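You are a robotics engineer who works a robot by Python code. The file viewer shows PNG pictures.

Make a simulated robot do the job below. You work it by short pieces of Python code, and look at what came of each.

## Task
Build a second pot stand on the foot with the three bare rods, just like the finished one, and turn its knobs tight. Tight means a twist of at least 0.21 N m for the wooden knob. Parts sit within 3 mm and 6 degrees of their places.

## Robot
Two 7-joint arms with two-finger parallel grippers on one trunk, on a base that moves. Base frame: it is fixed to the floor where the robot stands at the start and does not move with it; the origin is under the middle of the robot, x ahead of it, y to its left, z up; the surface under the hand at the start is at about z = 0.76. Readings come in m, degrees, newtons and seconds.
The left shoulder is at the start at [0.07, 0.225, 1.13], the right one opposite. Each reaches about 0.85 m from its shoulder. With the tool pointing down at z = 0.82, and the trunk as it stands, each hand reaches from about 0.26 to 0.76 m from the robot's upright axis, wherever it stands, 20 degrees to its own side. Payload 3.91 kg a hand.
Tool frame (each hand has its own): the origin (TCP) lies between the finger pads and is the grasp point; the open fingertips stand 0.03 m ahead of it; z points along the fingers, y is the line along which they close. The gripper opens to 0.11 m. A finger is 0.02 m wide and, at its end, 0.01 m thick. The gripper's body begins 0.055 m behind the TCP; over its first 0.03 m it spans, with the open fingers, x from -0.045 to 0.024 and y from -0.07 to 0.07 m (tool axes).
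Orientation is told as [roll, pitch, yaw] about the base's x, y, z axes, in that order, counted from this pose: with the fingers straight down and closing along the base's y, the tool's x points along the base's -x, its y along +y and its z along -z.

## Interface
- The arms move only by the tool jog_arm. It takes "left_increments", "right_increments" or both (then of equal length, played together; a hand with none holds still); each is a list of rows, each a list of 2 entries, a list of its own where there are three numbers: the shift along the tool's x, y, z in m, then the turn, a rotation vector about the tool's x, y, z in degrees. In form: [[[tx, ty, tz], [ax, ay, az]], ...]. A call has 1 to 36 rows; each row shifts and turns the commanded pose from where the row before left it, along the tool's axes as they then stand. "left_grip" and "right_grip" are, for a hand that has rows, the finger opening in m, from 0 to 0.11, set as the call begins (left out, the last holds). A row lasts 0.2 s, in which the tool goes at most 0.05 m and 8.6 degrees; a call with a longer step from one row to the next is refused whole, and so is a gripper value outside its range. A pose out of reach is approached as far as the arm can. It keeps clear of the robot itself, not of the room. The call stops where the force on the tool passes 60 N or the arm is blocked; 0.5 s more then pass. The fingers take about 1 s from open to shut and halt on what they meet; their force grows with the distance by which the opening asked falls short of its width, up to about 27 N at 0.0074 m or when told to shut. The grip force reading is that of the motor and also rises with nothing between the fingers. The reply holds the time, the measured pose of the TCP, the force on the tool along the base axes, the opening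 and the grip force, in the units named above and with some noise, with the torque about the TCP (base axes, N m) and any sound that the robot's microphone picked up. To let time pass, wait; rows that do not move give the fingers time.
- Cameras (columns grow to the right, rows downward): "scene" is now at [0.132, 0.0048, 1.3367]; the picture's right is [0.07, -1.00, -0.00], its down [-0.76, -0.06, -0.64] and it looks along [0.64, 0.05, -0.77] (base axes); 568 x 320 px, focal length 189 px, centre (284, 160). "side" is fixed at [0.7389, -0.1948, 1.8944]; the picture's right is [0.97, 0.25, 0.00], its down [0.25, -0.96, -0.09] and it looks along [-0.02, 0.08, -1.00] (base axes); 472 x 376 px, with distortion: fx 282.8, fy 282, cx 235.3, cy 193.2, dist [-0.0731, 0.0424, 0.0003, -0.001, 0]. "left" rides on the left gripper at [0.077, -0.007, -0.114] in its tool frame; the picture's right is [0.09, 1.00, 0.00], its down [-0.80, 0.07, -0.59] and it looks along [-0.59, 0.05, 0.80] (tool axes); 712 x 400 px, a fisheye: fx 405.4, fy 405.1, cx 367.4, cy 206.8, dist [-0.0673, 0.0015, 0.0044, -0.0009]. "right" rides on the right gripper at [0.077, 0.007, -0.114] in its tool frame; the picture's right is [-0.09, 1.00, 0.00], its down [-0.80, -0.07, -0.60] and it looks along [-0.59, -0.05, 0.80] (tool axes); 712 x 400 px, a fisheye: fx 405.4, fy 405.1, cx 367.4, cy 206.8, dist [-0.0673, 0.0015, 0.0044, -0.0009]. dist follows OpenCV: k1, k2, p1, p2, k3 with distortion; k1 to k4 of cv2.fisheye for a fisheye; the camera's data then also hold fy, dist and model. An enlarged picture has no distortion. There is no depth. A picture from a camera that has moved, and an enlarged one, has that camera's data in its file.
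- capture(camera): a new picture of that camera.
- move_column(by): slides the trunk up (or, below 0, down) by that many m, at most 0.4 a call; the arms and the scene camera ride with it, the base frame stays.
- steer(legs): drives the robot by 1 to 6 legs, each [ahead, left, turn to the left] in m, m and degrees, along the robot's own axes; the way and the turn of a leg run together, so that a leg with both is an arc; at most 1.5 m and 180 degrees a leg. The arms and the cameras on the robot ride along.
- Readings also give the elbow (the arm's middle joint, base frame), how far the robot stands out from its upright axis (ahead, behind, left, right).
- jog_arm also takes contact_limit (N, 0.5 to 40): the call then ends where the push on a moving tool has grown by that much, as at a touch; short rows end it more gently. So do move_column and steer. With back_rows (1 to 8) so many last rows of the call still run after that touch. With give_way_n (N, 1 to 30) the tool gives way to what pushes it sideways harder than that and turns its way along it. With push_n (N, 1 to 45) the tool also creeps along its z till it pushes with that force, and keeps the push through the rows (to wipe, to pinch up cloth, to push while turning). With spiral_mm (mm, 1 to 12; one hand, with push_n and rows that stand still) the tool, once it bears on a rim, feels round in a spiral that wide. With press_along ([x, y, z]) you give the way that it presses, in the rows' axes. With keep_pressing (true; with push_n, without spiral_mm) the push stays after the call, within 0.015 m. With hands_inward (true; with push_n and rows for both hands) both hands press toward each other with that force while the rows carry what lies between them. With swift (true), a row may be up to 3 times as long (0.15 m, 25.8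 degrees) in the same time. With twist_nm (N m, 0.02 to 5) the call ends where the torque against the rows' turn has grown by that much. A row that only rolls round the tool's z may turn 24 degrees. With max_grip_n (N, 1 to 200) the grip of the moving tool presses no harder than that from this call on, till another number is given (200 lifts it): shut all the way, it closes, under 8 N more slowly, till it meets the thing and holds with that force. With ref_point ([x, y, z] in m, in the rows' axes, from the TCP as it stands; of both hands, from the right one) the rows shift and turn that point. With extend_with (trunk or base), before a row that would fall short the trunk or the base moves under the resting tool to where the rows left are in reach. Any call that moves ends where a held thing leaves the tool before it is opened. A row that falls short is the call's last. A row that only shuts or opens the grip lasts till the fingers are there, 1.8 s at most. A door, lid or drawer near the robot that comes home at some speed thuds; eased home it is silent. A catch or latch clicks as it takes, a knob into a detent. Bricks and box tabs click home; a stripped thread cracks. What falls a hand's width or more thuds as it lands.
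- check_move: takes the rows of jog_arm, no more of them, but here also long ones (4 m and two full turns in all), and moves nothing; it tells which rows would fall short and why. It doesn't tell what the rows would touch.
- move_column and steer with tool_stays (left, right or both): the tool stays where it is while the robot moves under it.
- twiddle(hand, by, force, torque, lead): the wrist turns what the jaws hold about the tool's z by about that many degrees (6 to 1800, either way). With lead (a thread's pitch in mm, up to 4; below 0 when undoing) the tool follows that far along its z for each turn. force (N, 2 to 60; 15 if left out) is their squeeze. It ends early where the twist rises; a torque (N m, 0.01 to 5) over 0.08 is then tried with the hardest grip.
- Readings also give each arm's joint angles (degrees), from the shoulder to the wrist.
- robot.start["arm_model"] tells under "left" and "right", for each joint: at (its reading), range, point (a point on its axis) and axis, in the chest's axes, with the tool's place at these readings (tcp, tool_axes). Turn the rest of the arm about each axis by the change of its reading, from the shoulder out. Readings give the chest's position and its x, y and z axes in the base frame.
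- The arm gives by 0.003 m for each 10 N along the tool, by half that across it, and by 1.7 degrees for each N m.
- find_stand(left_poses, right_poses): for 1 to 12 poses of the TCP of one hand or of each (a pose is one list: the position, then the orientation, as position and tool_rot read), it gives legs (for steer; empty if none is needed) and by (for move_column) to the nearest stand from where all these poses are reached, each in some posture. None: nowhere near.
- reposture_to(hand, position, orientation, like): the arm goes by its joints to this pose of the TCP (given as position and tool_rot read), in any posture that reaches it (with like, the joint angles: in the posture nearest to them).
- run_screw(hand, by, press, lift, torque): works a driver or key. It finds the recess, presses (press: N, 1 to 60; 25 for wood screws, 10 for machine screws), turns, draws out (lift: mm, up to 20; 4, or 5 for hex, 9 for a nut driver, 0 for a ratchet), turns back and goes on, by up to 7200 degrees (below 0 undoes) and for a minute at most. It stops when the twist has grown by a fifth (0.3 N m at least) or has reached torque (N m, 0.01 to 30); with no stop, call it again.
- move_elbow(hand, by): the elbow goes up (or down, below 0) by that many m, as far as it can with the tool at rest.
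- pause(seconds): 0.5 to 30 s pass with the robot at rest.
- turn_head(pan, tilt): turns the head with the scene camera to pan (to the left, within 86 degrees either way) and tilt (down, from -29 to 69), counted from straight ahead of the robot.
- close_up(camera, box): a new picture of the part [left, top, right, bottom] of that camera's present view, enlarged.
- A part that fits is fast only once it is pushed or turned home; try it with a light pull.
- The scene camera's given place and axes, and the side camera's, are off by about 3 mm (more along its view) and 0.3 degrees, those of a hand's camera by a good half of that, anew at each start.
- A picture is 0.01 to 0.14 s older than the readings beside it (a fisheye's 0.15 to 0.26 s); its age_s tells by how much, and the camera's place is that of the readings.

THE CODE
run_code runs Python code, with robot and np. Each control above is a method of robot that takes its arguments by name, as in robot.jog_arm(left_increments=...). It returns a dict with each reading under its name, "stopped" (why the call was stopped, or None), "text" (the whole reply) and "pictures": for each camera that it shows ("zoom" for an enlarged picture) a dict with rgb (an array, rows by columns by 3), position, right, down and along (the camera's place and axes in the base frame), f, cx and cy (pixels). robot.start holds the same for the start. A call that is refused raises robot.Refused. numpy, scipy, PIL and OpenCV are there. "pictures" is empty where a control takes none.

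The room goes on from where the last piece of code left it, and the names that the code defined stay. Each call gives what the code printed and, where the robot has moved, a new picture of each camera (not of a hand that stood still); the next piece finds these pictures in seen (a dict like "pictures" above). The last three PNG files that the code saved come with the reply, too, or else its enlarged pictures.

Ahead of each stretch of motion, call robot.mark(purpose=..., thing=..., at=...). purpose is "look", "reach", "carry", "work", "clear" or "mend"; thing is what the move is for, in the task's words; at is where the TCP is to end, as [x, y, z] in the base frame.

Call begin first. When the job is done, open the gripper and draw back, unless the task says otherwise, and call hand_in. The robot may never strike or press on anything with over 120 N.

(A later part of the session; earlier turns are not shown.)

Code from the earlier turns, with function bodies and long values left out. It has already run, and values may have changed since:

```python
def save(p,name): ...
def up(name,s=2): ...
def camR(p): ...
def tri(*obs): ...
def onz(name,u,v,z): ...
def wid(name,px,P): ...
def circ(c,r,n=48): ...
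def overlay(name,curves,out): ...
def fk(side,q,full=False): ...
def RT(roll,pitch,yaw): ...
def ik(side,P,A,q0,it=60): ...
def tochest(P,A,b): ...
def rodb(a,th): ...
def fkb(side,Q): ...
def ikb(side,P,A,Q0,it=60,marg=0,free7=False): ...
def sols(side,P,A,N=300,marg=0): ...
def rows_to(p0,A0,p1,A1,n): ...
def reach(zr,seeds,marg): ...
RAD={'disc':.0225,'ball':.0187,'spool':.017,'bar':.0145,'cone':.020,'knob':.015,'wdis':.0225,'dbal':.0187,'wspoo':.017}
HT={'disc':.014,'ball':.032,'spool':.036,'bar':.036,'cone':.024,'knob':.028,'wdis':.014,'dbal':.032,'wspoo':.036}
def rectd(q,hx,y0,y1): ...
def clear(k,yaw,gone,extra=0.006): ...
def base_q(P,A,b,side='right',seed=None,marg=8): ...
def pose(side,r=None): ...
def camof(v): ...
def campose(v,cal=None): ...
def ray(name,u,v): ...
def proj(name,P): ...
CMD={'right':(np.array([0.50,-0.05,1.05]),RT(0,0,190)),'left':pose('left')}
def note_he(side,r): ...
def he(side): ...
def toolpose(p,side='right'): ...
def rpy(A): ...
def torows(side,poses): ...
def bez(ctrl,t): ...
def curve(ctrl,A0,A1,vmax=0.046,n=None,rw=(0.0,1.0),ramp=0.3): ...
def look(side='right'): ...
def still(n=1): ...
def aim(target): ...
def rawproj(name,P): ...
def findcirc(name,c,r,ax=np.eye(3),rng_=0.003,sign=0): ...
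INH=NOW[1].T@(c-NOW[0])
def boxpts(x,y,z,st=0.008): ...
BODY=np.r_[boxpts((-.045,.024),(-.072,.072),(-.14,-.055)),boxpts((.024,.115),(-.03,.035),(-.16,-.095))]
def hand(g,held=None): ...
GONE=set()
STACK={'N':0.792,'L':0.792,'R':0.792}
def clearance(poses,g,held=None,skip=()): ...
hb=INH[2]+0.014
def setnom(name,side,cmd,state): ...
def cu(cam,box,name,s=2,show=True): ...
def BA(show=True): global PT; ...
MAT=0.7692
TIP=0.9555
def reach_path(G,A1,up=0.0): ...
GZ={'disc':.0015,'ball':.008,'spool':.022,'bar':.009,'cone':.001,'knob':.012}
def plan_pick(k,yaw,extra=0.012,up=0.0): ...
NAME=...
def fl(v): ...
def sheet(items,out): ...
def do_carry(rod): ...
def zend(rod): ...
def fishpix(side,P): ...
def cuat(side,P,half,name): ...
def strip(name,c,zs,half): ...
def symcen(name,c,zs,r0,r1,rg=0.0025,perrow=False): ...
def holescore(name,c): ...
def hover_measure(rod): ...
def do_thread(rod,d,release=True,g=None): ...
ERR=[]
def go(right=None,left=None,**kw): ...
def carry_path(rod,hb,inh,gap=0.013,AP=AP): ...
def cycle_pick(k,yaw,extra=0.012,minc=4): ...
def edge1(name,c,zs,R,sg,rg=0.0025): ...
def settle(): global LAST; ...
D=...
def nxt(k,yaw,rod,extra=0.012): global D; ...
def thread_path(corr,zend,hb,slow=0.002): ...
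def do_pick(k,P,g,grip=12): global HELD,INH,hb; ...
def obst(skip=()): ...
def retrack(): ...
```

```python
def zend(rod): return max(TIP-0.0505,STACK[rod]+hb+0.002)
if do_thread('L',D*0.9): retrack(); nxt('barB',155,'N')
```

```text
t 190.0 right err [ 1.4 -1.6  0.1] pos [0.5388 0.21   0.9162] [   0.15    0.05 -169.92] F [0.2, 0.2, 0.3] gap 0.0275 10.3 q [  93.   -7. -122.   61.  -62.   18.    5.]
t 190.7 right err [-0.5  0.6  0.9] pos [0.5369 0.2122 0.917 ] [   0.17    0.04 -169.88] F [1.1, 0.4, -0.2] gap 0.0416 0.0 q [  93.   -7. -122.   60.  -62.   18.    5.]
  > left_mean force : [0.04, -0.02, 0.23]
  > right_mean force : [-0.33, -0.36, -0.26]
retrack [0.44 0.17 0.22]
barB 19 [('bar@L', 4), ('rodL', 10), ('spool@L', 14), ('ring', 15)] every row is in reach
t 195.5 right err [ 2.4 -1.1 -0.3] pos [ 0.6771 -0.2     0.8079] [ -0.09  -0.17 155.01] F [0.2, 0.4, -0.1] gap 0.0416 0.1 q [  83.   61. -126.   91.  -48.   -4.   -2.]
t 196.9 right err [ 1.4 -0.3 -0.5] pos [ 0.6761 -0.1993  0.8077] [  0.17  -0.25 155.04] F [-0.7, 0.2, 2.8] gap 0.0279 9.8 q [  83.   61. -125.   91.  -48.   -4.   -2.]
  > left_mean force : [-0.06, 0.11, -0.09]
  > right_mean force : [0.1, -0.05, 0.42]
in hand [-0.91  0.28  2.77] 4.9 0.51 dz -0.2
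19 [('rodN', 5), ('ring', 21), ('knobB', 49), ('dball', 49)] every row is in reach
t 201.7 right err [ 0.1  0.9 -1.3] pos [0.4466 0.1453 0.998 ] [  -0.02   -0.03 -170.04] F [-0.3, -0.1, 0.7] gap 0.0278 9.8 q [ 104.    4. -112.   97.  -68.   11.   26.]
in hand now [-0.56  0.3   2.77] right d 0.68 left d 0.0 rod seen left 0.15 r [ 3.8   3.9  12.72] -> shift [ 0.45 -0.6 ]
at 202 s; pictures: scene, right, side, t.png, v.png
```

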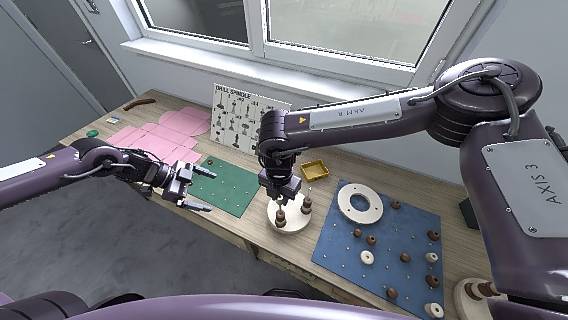

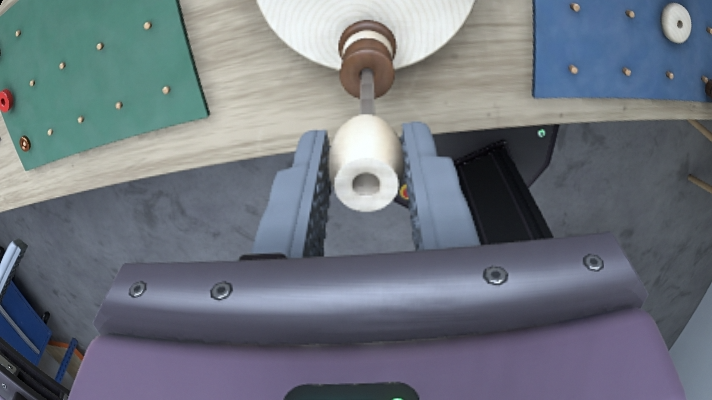

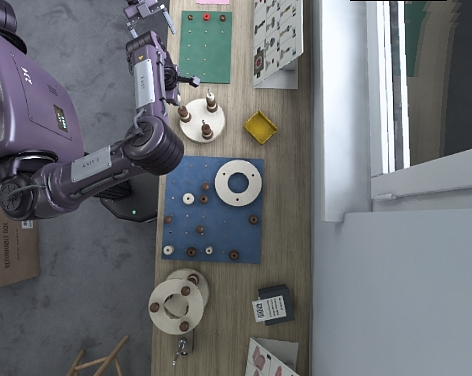

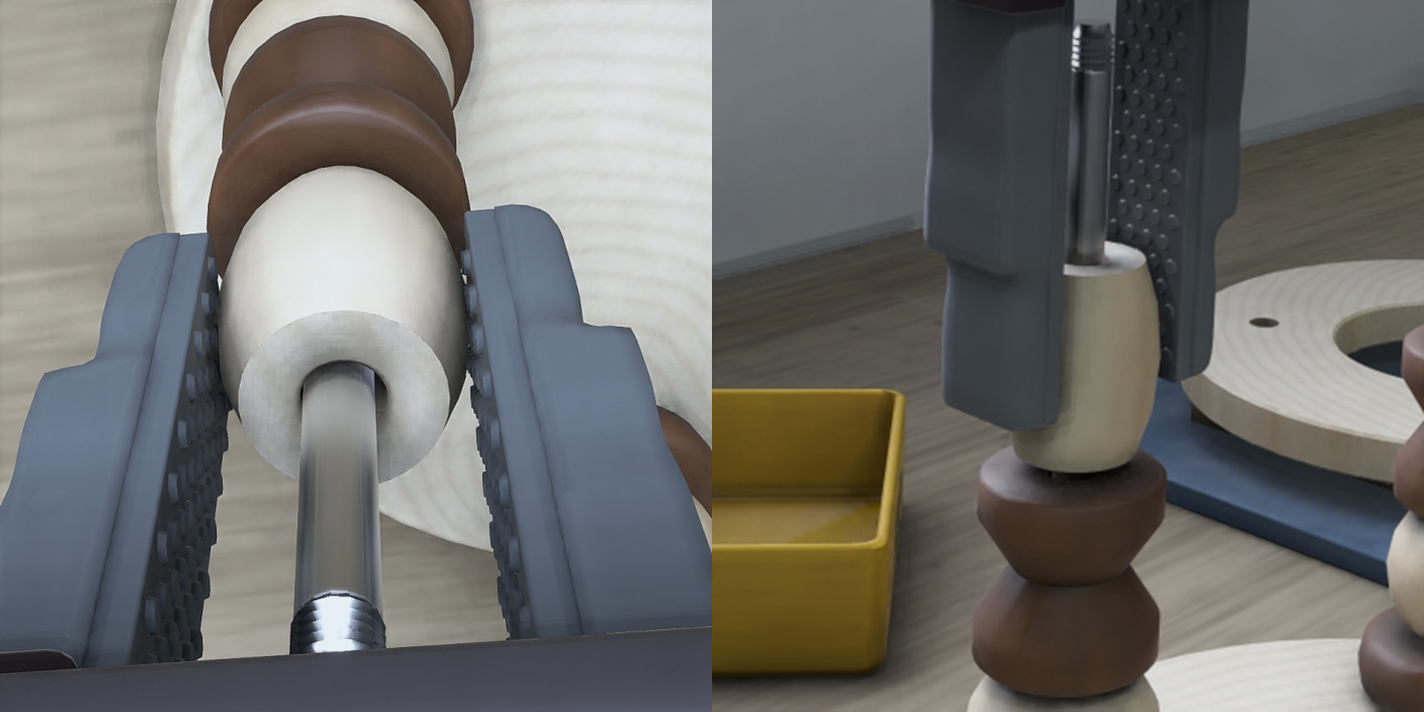

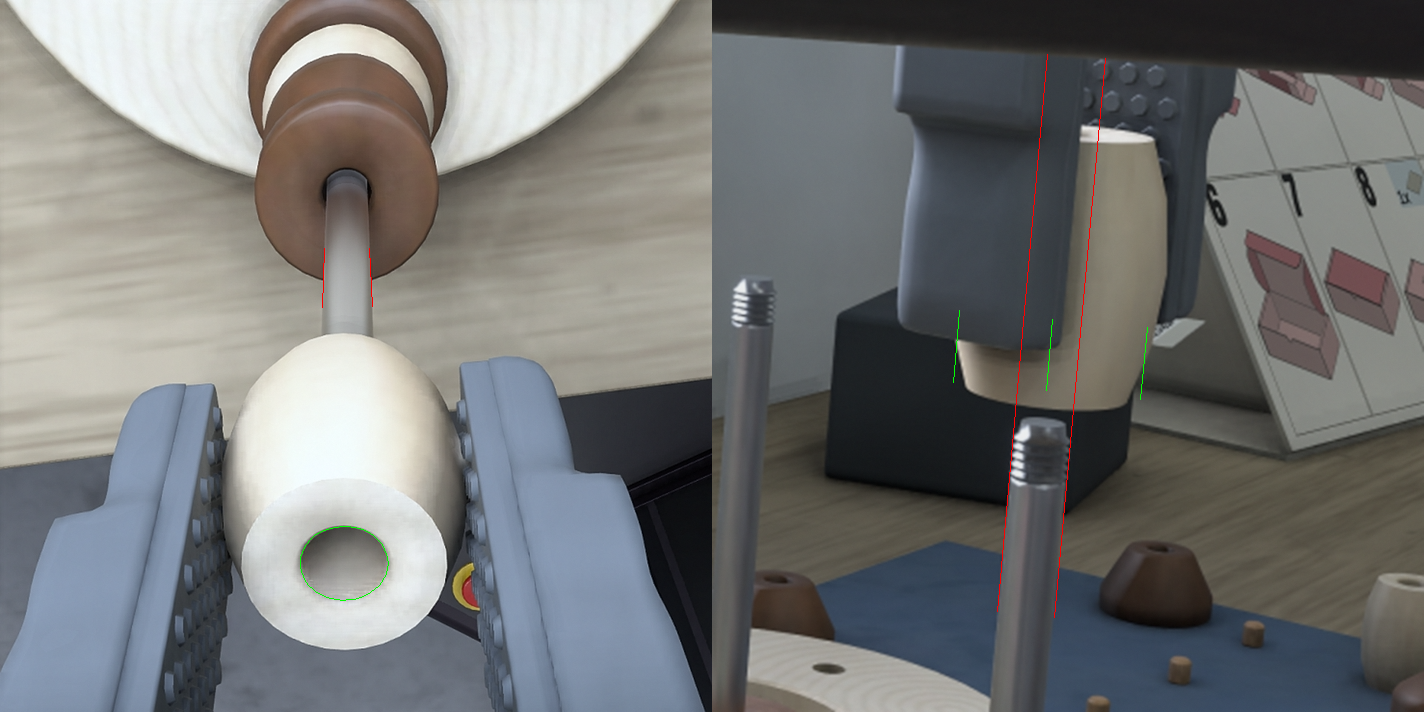

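```python
BODY=np.vstack([BODY]+[circ([0,0,z],.062,30) for z in (-.14,-.16,-.18,-.2,-.22)])
if do_thread('N',D*0.9):
    retrack()
    for y in (150,170,190): plan_pick('barC',y,0.013)
```

```text
t 206.2 right err [-0.5 -1.5 20.8] pos [0.4464 0.1426 0.9356] [  -0.04    0.02 -169.94] F [-0.6, 1.2, 0.0] gap 0.0278 9.5 q [  97.    2. -116.   92.  -63.    6.   24.]
STOPPED stopped in row 17 (right hand): the force on the tool changed by as much as was asked; the commanded pose now lies on the row's line, as far along as the tool got
  > stopped in row 17 (right hand) : the force on the tool changed by as much as was asked; the commanded pose now lies on the row's line, as far along as the tool got
CMD reset [0.4469 0.1441 0.936 ]
at 206 s; pictures: scene, right, side, t.png
```

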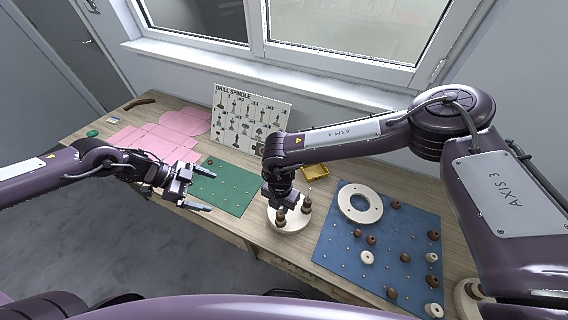

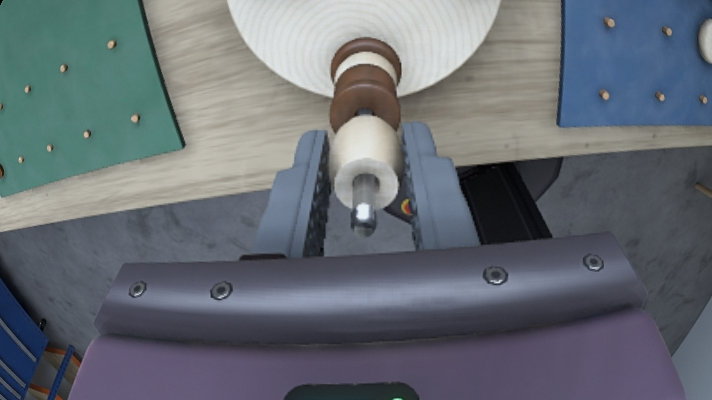

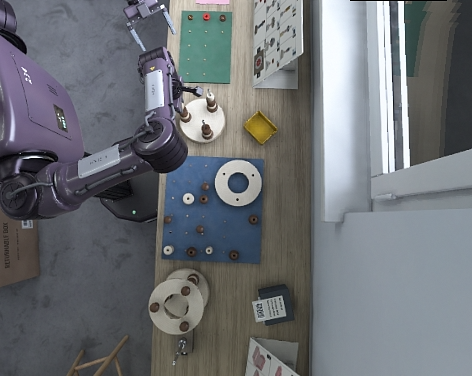

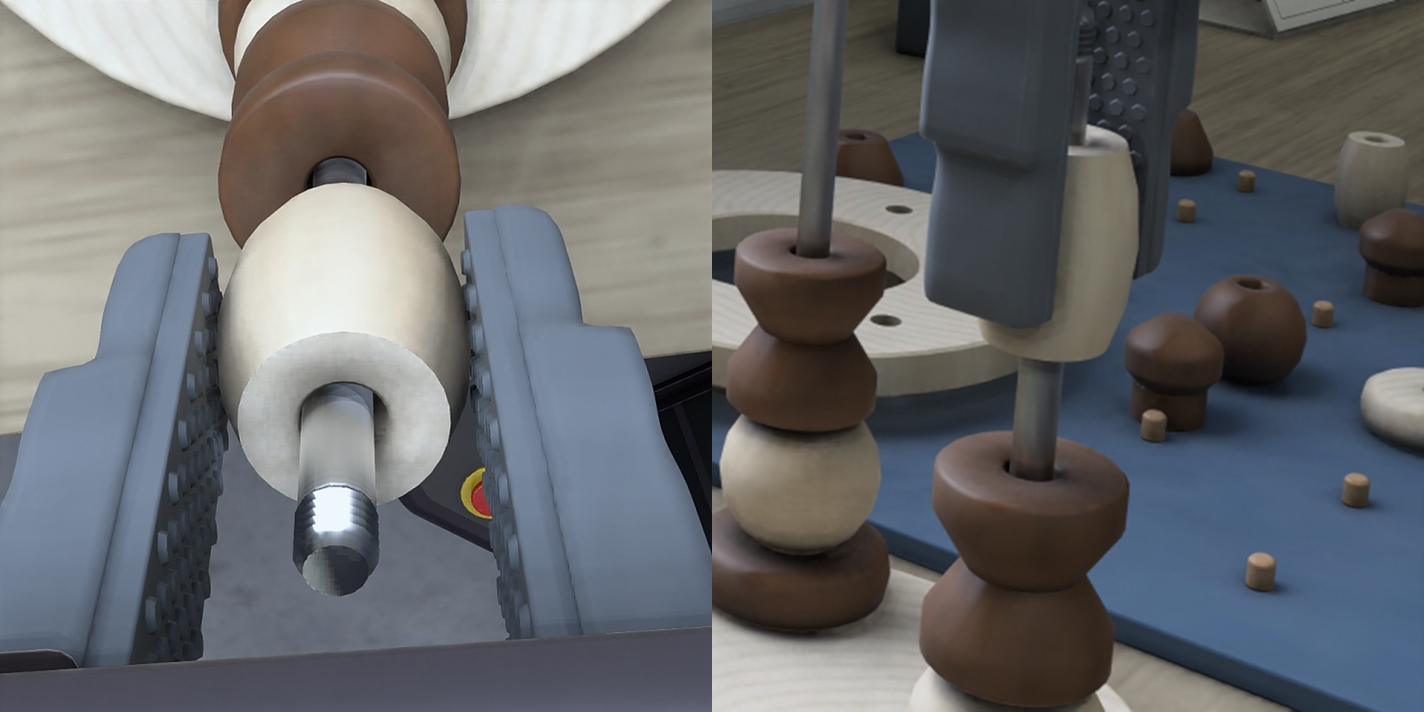

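```python
def do_thread(rod,d,release=True,g=None):
    ty=HELD[:-1]; P=thread_path(d,zend(rod),hb)
    r=go(P,contact_limit=6)
    cu('right',[270,70,470,270],'rt',1,False); cuat('left',[*PT['tip'+rod][:2],P[-1][0][2]-hb+.02],60,'lt'); sheet([('rt',[]),('lt',[])],'t.png')
    if r['stopped']: return False
    if release:
        robot.mark(purpose='clear',thing=NAME[ty]+', let it slide home',at=fl(P[-1][0]))
        r=go(still(),right_grip=g or 2*RAD[ty]+.013); STACK[rod]+=HT[ty]
    return not r['stopped']
if do_thread('N',np.array([-.0002,.0008])):
    for y in (150,170,190): plan_pick('barC',y,0.013)
```

```text
t 207.5 right err [-1.5 -0.5 -0.6] pos [0.4452 0.1447 0.9142] [   0.02    0.03 -170.08] F [-0.3, 0.4, 0.1] gap 0.0278 9.7 q [  94.    1. -118.   90.  -62.    4.   23.]
t 208.1 right err [-1.4 -0.4 -0.3] pos [0.4453 0.1448 0.9145] [   0.1    -0.01 -170.08] F [-0.5, -0.1, -0.5] gap 0.0426 0.2 q [  94.    1. -118.   90.  -62.    4.   23.]
  > left_mean force : [0.14, -0.53, -0.08]
  > right_mean force : [-0.26, 0.12, 0.08]
barC 21 [('bar@N', 5), ('rodN', 9), ('spool@N', 12), ('coneA', 20)] every row is in reach
barC 21 [('bar@N', 5), ('rodN', 9), ('spool@N', 12), ('model', 26)] every row is in reach
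barC 21 [('bar@N', 5), ('rodN', 9), ('spool@N', 12), ('model', 15)] every row is in reach
at 208 s; pictures: scene, right, side, t.png
```

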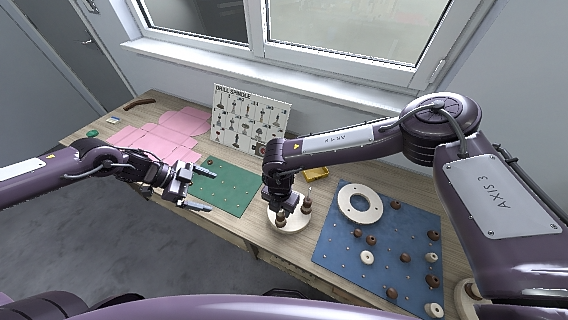

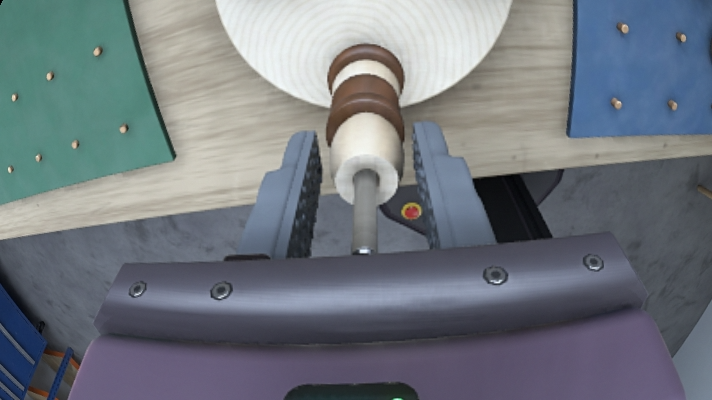

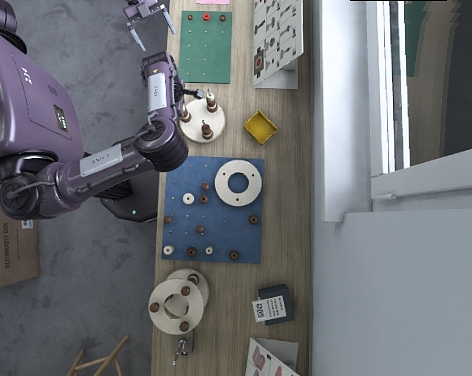

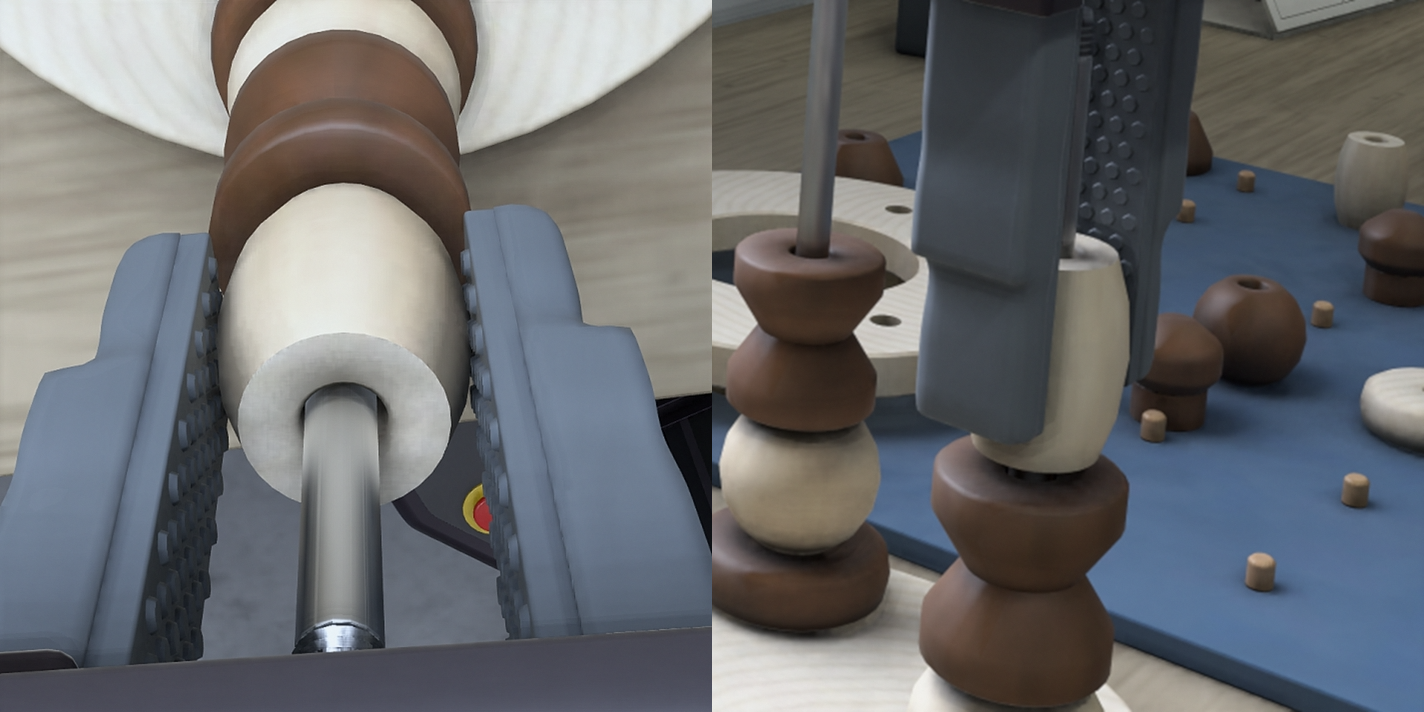

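```python
cu('scene',[120,140,225,220],'hs',2)
cu('scene',[240,140,330,225],'hs2',2)
cu('side',[110,0,190,60],'sh',2)
```

```text
at 208 s; pictures: hs.png, hs2.png, sh.png
```

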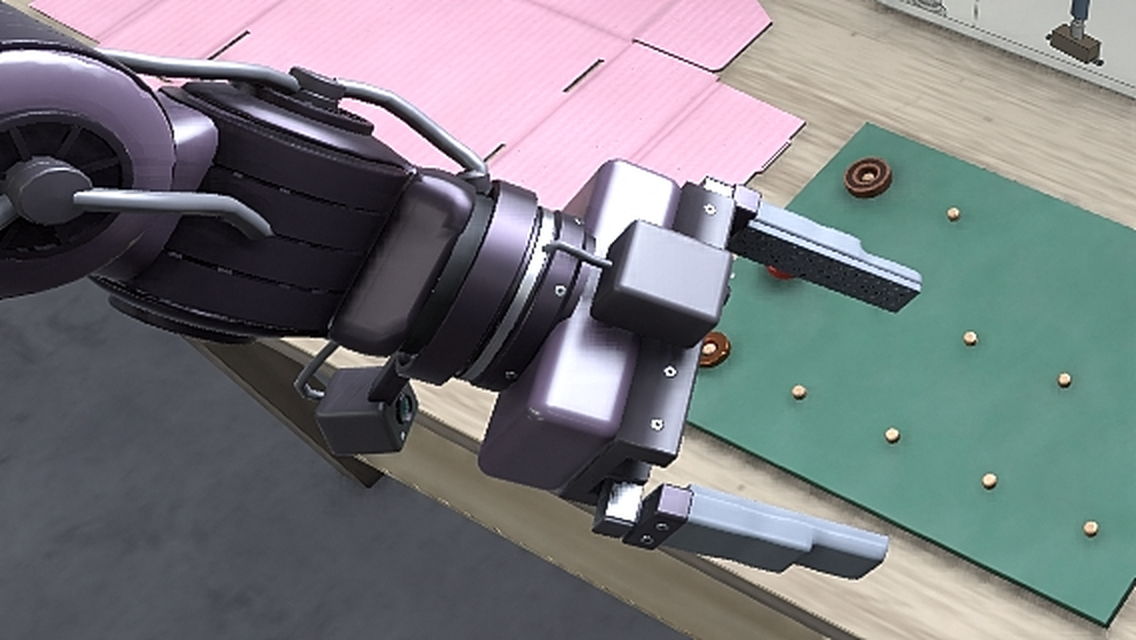

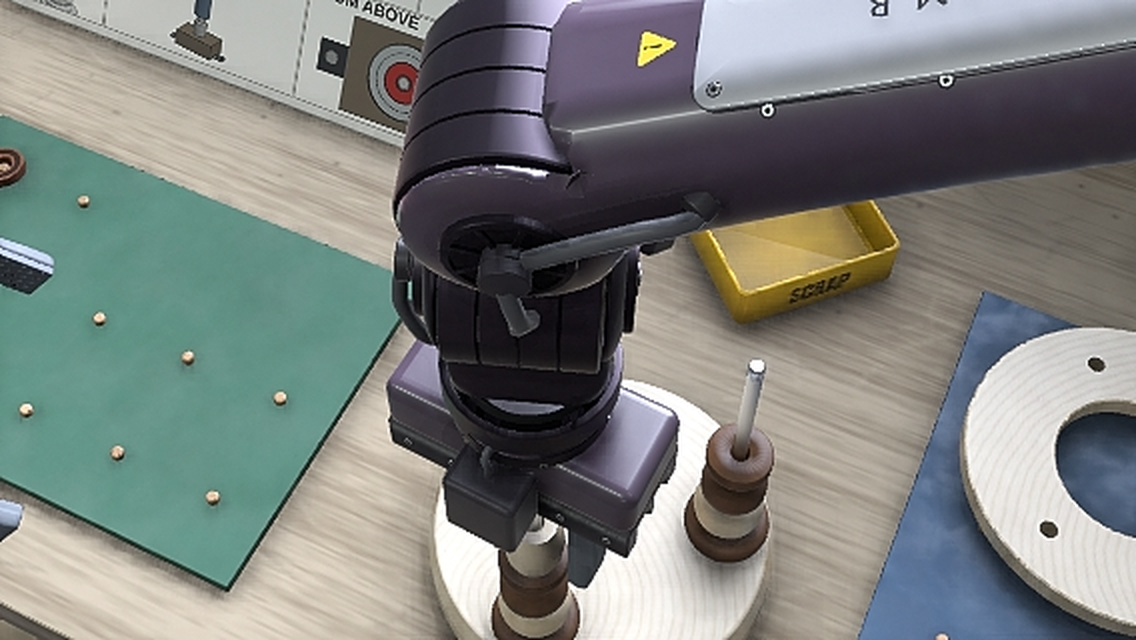

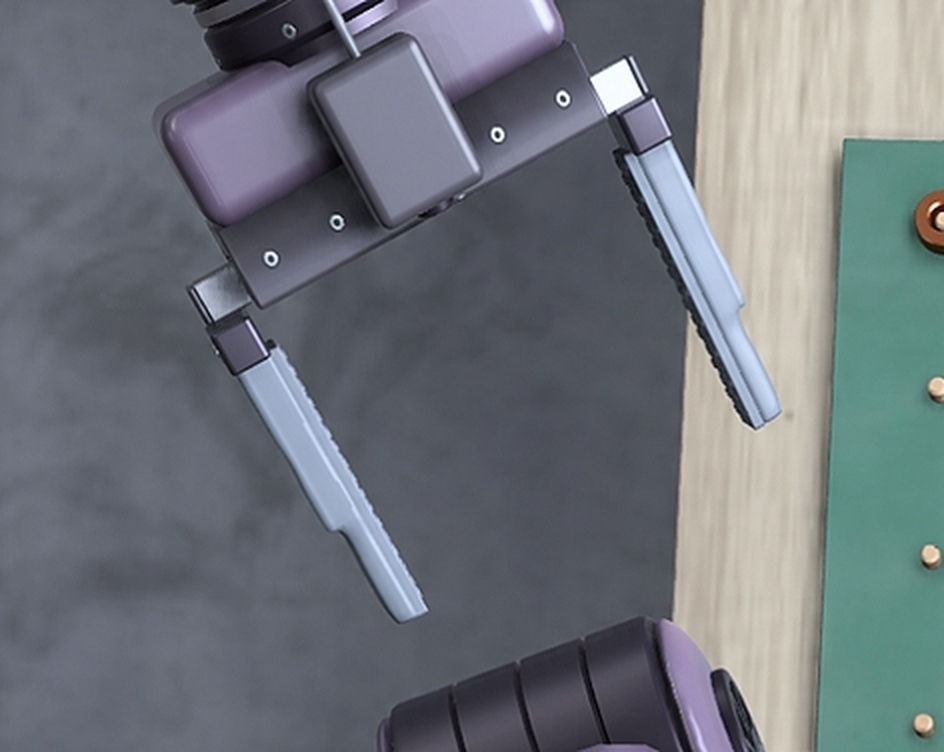

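```python
BODY=np.vstack([boxpts((-.025,.025),(-.059,.059),(-.112,-.055),.006),boxpts((-.046,-.025),(-.018,.018),(-.105,-.056),.006),boxpts((.025,.11),(-.015,.03),(-.155,-.098),.006)]+[circ([0,0,z],.04,30) for z in (-.115,-.125,-.135,-.145)]+[circ([0,0,z],.056,30) for z in (-.155,-.17,-.19,-.21,-.23)])
pts=np.array([onz('m6',u,v,0.946) for u,v in [(176,600),(700,66),(1196,580),(690,1112)]]); MC=pts.mean(0); print(MC,np.linalg.norm(pts-MC,axis=1))
MK=[tri(('m6',283,615),('m2',402,1005),('m5',1565,455))[0],tri(('m6',858,300),('m5',885,125))[0],onz('m6',830,968,.968)]; print(MK)
def clearance(poses,g,held=None,skip=(),n=4):
    H=hand(g,held); ps=[CMD['right']]+list(poses); out={}
    W=np.vstack([(a[0]*(1-f)+b[0]*f)+H@(a[1]*(1-f)+b[1]*f).T for a,b in zip(ps[:-1],ps[1:]) for f in (.125,.25,.375,.5,.625,.75,.875,1)])
    O=[o+(0,) for o in obst(skip) if not o[0].startswith('model')]+[('modelring',MC[0],MC[1],.092,.947,.932),('modelfoot',MC[0],MC[1],.095,.793,0)]
    for k in MK: O+=[('modelleg',k[0],k[1],.023,.94,0),('modelknob',k[0],k[1],.016,.978,0)]
    for nm,x,y,r_,top,bot in O:
        d=np.hypot(np.maximum(np.hypot(W[:,0]-x,W[:,1]-y)-r_,0),np.maximum(np.maximum(W[:,2]-top,bot-W[:,2]),0)).min(); out[nm]=min(d,out.get(nm,9))
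    return [(k,round(float(v)*1000)) for k,v in sorted(out.items(),key=lambda t:t[1])[:n]]
P,g,cl,t=plan_pick('barC',165,0.013); print(clearance(P,g,None,('barC',),8))
if do_pick('barC',P,g):
    cu('right',[400,60,712,300],'rc',2)
    if do_carry('R'): settle(); D=hover_measure('R')
```

```text
[ 0.62746921 -0.52705642  0.946     ] [0.09273055 0.09195817 0.09115385 0.0910027 ]
[array([ 0.5605, -0.5435,  0.9729]), array([ 0.6449, -0.4642,  0.9755]), array([ 0.6710865 , -0.57555433,  0.968     ])]
barC 21 [('bar@N', 5), ('rodN', 9), ('spool@N', 12), ('coneA', 28)] every row is in reach
[('bar@N', 5), ('rodN', 9), ('spool@N', 12), ('coneA', 28), ('modelring', 36), ('modelleg', 40), ('modelknob', 47), ('ball@N', 47)]
t 213.2 right err [-0.5 -2.  -0.6] pos [ 0.6733 -0.3478  0.8076] [  0.01  -0.09 164.88] F [0.3, -0.2, -0.4] gap 0.0426 0.0 q [  81.   82. -126.   92.  -45.   -2.  -32.]
t 214.9 right err [-1.4 -1.4  0. ] pos [ 0.6724 -0.3472  0.8082] [ -0.33  -0.16 164.78] F [0.4, -0.1, 1.6] gap 0.0277 10.0 q [  80.   82. -125.   92.  -45.   -2.  -32.]
  > left_mean force : [0.1, 0.19, 0.02]
  > right_mean force : [0.03, 0.12, 0.4]
in hand [1.19 0.25 3.08] 4.84 0.51 dz 0.1
21 [('rodR', 5), ('coneA', 30), ('modelring', 36), ('modelleg', 40)] every row is in reach
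t 220.1 right err [ 0.  -0.9  0. ] pos [0.5493 0.0962 0.9996] [   0.06    0.06 -170.11] F [0.2, -0.2, -0.4] gap 0.0277 10.4 q [ 106.   18. -117.   96.  -67.   13.   11.]
in hand now [1.47 0.3  3.08] right d 0.58 left d 0.1 rod seen left -0.25 r [ 3.8   3.8  12.32] -> shift [ 0.59 -0.49]
at 221 s; pictures: scene, right, side, rc.png, v.png
```

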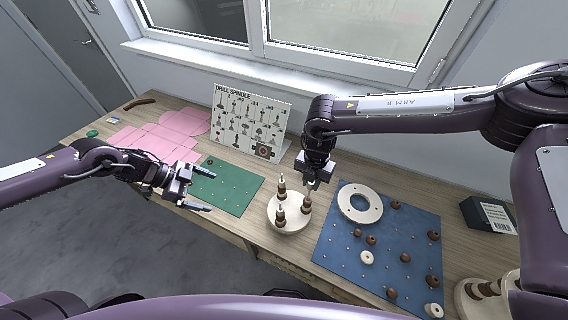

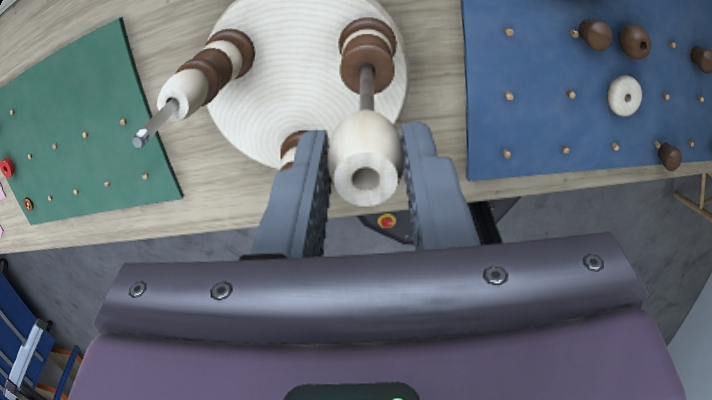

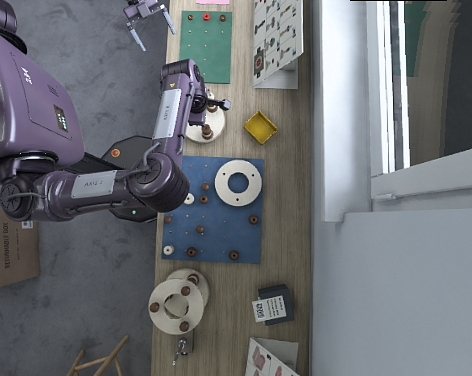

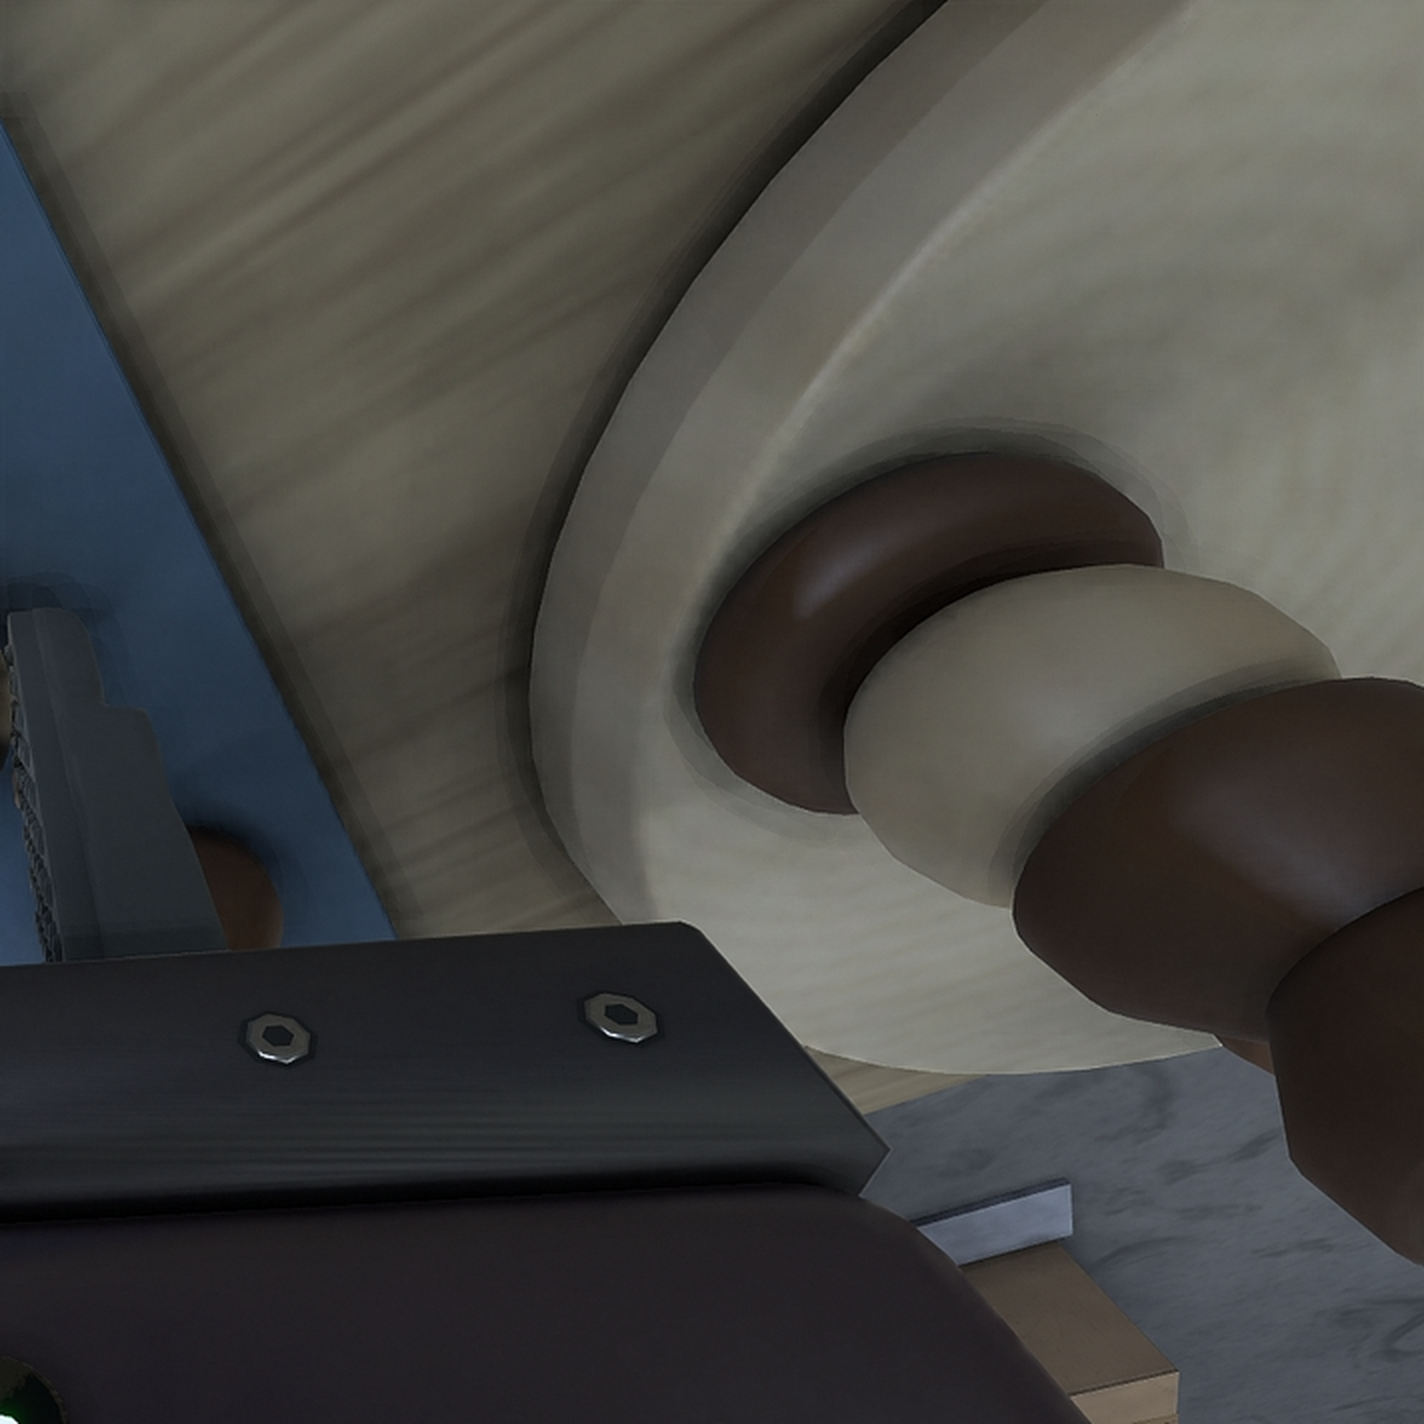

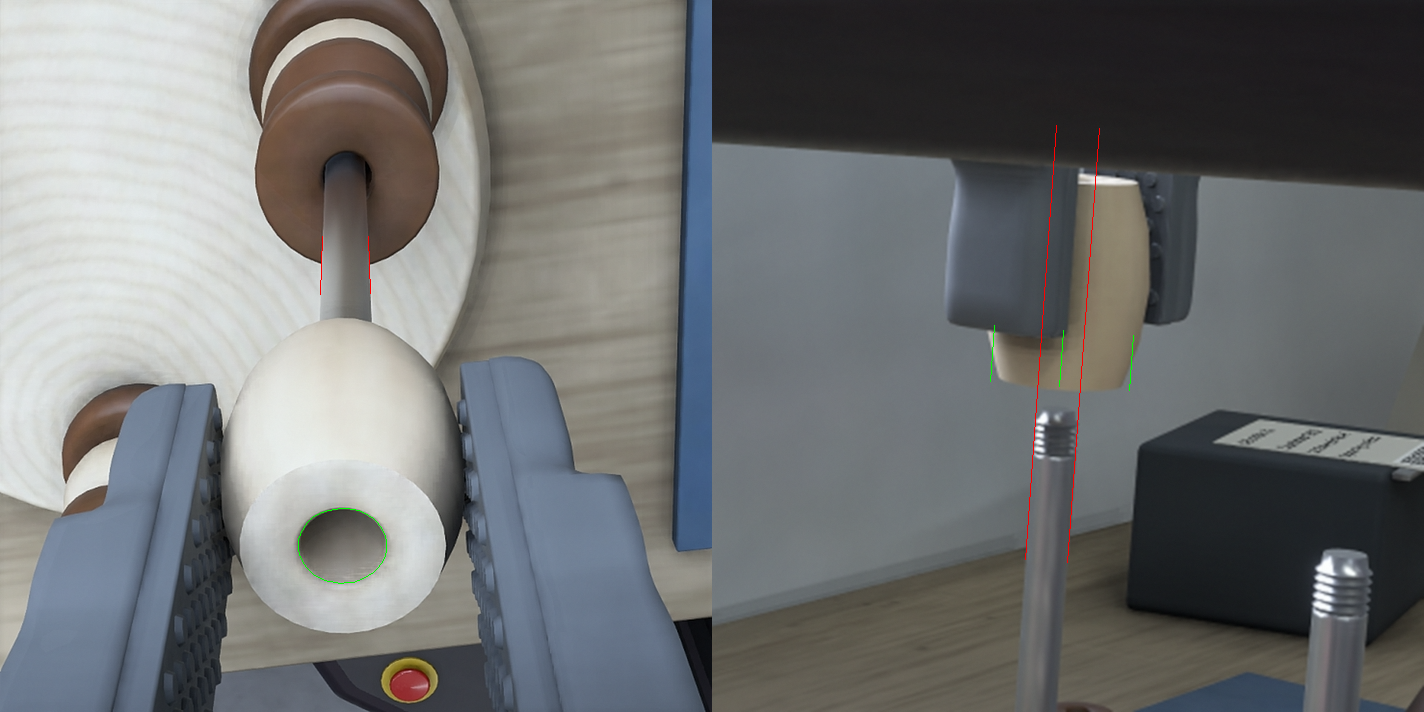

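```python
do_thread('R',np.array([.0004,-.0001])); retrack()
cuat('left',PT['coneB']-[0,0,.012],16,'lc'); cuat('left',PT['coneC']-[0,0,.012],16,'lc2')
cv=lambda k:[(circ([*PT[k][:2],MAT+h],r_),c) for h,r_,c in ((0,.02,'red'),(.006,.02,'lime'),(.024,.0095,'red'))]
sheet([('lc',cv('coneB')),('lc2',cv('coneC'))],'c.png')
```

```text
t 224.8 right err [ 0.1  0.1 -0.2] pos [0.5498 0.0974 0.9149] [   0.07   -0.04 -170.13] F [-0.9, -0.3, -0.2] gap 0.0277 10.6 q [  96.   15. -121.   90.  -60.    6.    8.]
t 225.6 right err [0.1 0.2 0. ] pos [0.5498 0.0974 0.9151] [   0.14   -0.06 -170.11] F [0.1, 0.1, -1.0] gap 0.0418 0.0 q [  96.   15. -121.   90.  -60.    6.    8.]
  > left_mean force : [-0.22, 0.01, 0.11]
  > right_mean force : [0.35, -0.28, -0.12]
retrack [-0.53 -0.3  -0.04]
at 226 s; pictures: scene, right, side, t.png, c.png
```

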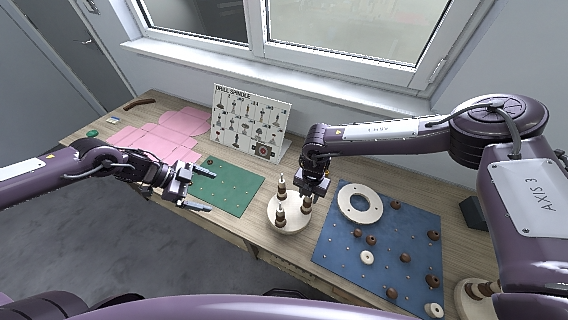

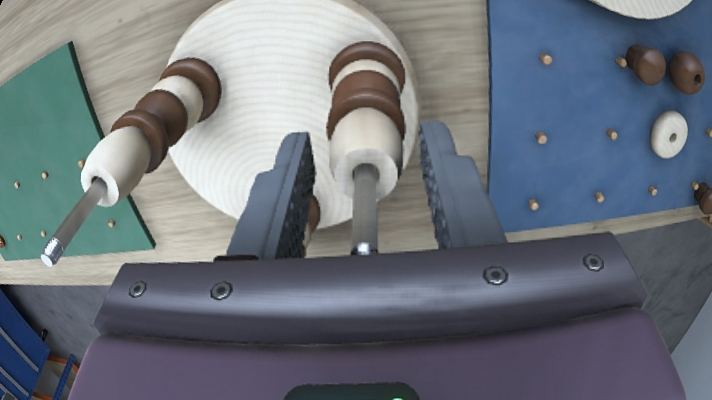

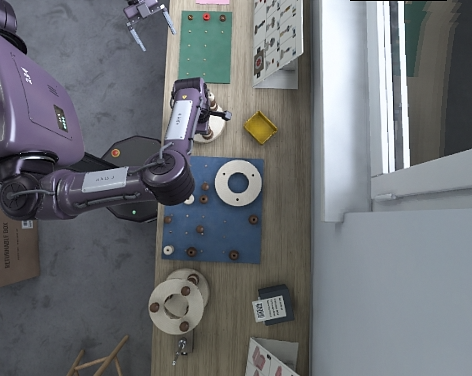

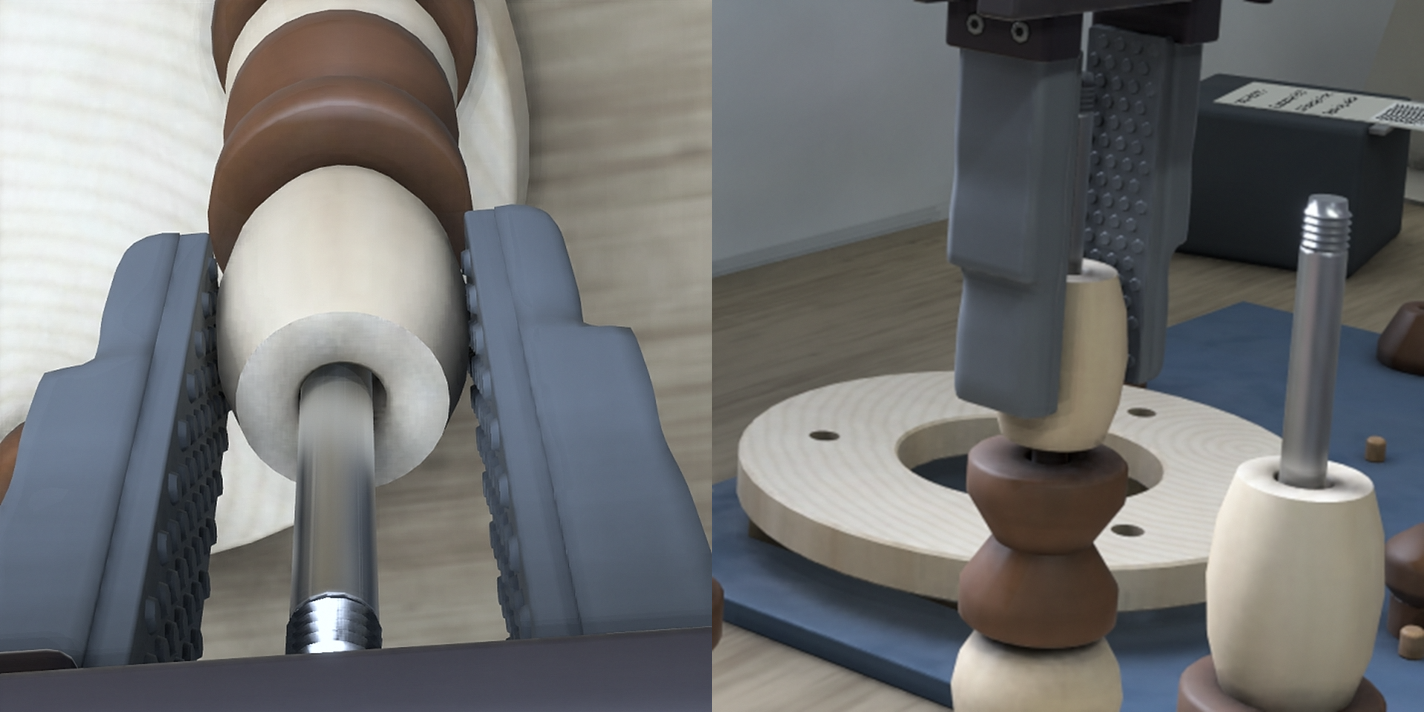

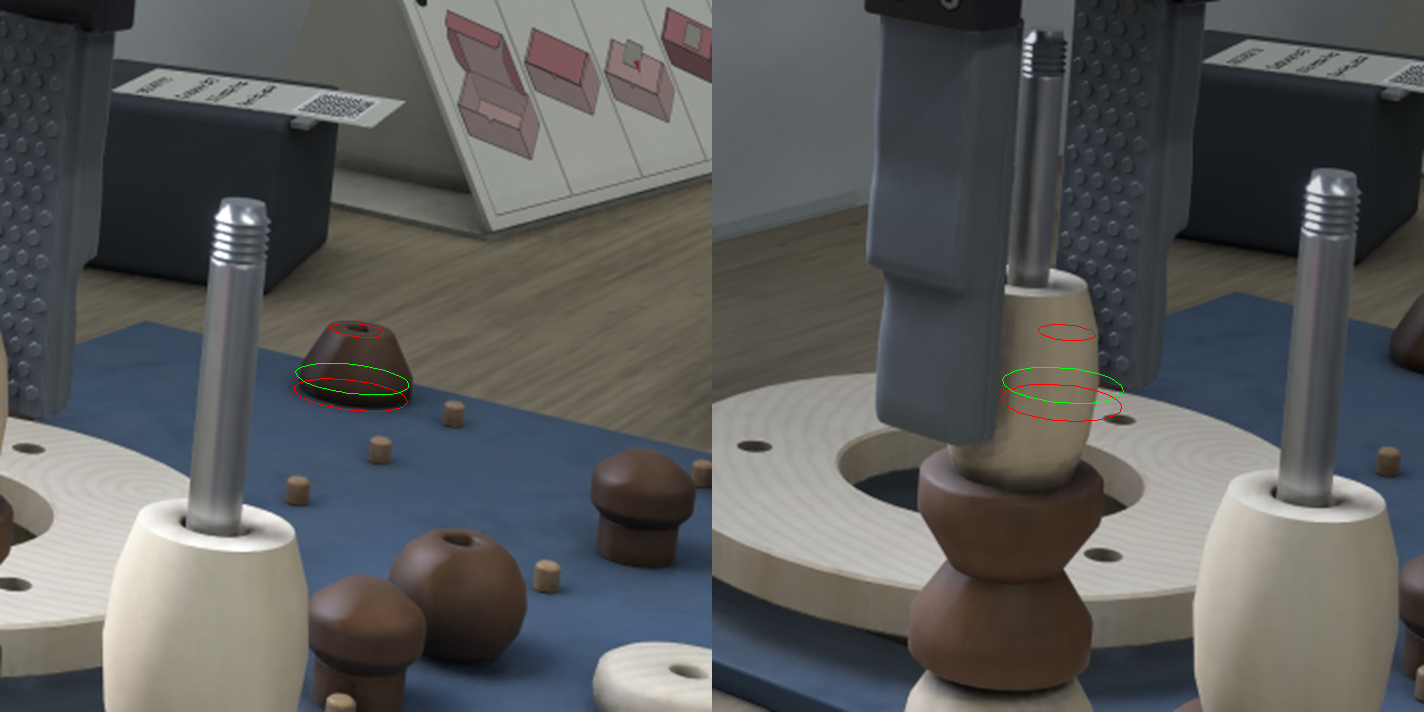

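```python
GZ['cone']=.0014
if nxt('coneC',150,'L',0.013):
    p,A=CMD['right']; c=p+A@INH
    print(symcen('rh',c,np.linspace(p[2]-hb+.004,p[2]-hb+.006,5),.0185,.0215))
```

```text
coneC 18 [('bar@R', 12), ('spool@R', 15), ('rodR', 15), ('ring', 45)] every row is in reach
t 230.3 right err [ 0.9 -0.5 -1.7] pos [ 0.812  -0.188   0.7989] [ -0.12  -0.09 150.02] F [-0.7, -0.8, -0.3] gap 0.0527 0.0 q [  78.   43. -125.   51.  -49.   17.   -8.]
t 231.9 right err [-0.4 -1.4 -1.5] pos [ 0.8107 -0.1889  0.7991] [  0.07  -0.14 150.07] F [0.1, -0.5, 1.4] gap 0.0386 10.0 q [  78.   42. -125.   51.  -49.   18.   -8.]
  > left_mean force : [0.0, 0.0, 0.17]
  > right_mean force : [0.33, -0.4, 0.44]
in hand [0.1  0.35 6.21] 4.83 0.73 dz -1.2
21 [('rodL', 5), ('ring', 45), ('rodR', 47), ('bar@L', 50)] every row is in reach
t 237.1 right err [ 1.8 -0.7  1.1] pos [0.5408 0.2107 0.9918] [   0.17   -0.13 -170.05] F [0.3, -1.0, 0.2] gap 0.0386 10.1 q [  99.   -4. -114.   65.  -71.   18.    4.]
in hand now [0.4  0.33 6.21] right d None left d -0.95 rod seen left -0.05 r [ 0.   3.7 20. ] -> shift [-0.52 -0.75]
(-0.00025, np.float64(0.0204), array([ 0.08812373, -0.99610954,  0.        ]))
at 238 s; pictures: scene, right, side, v.png
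```

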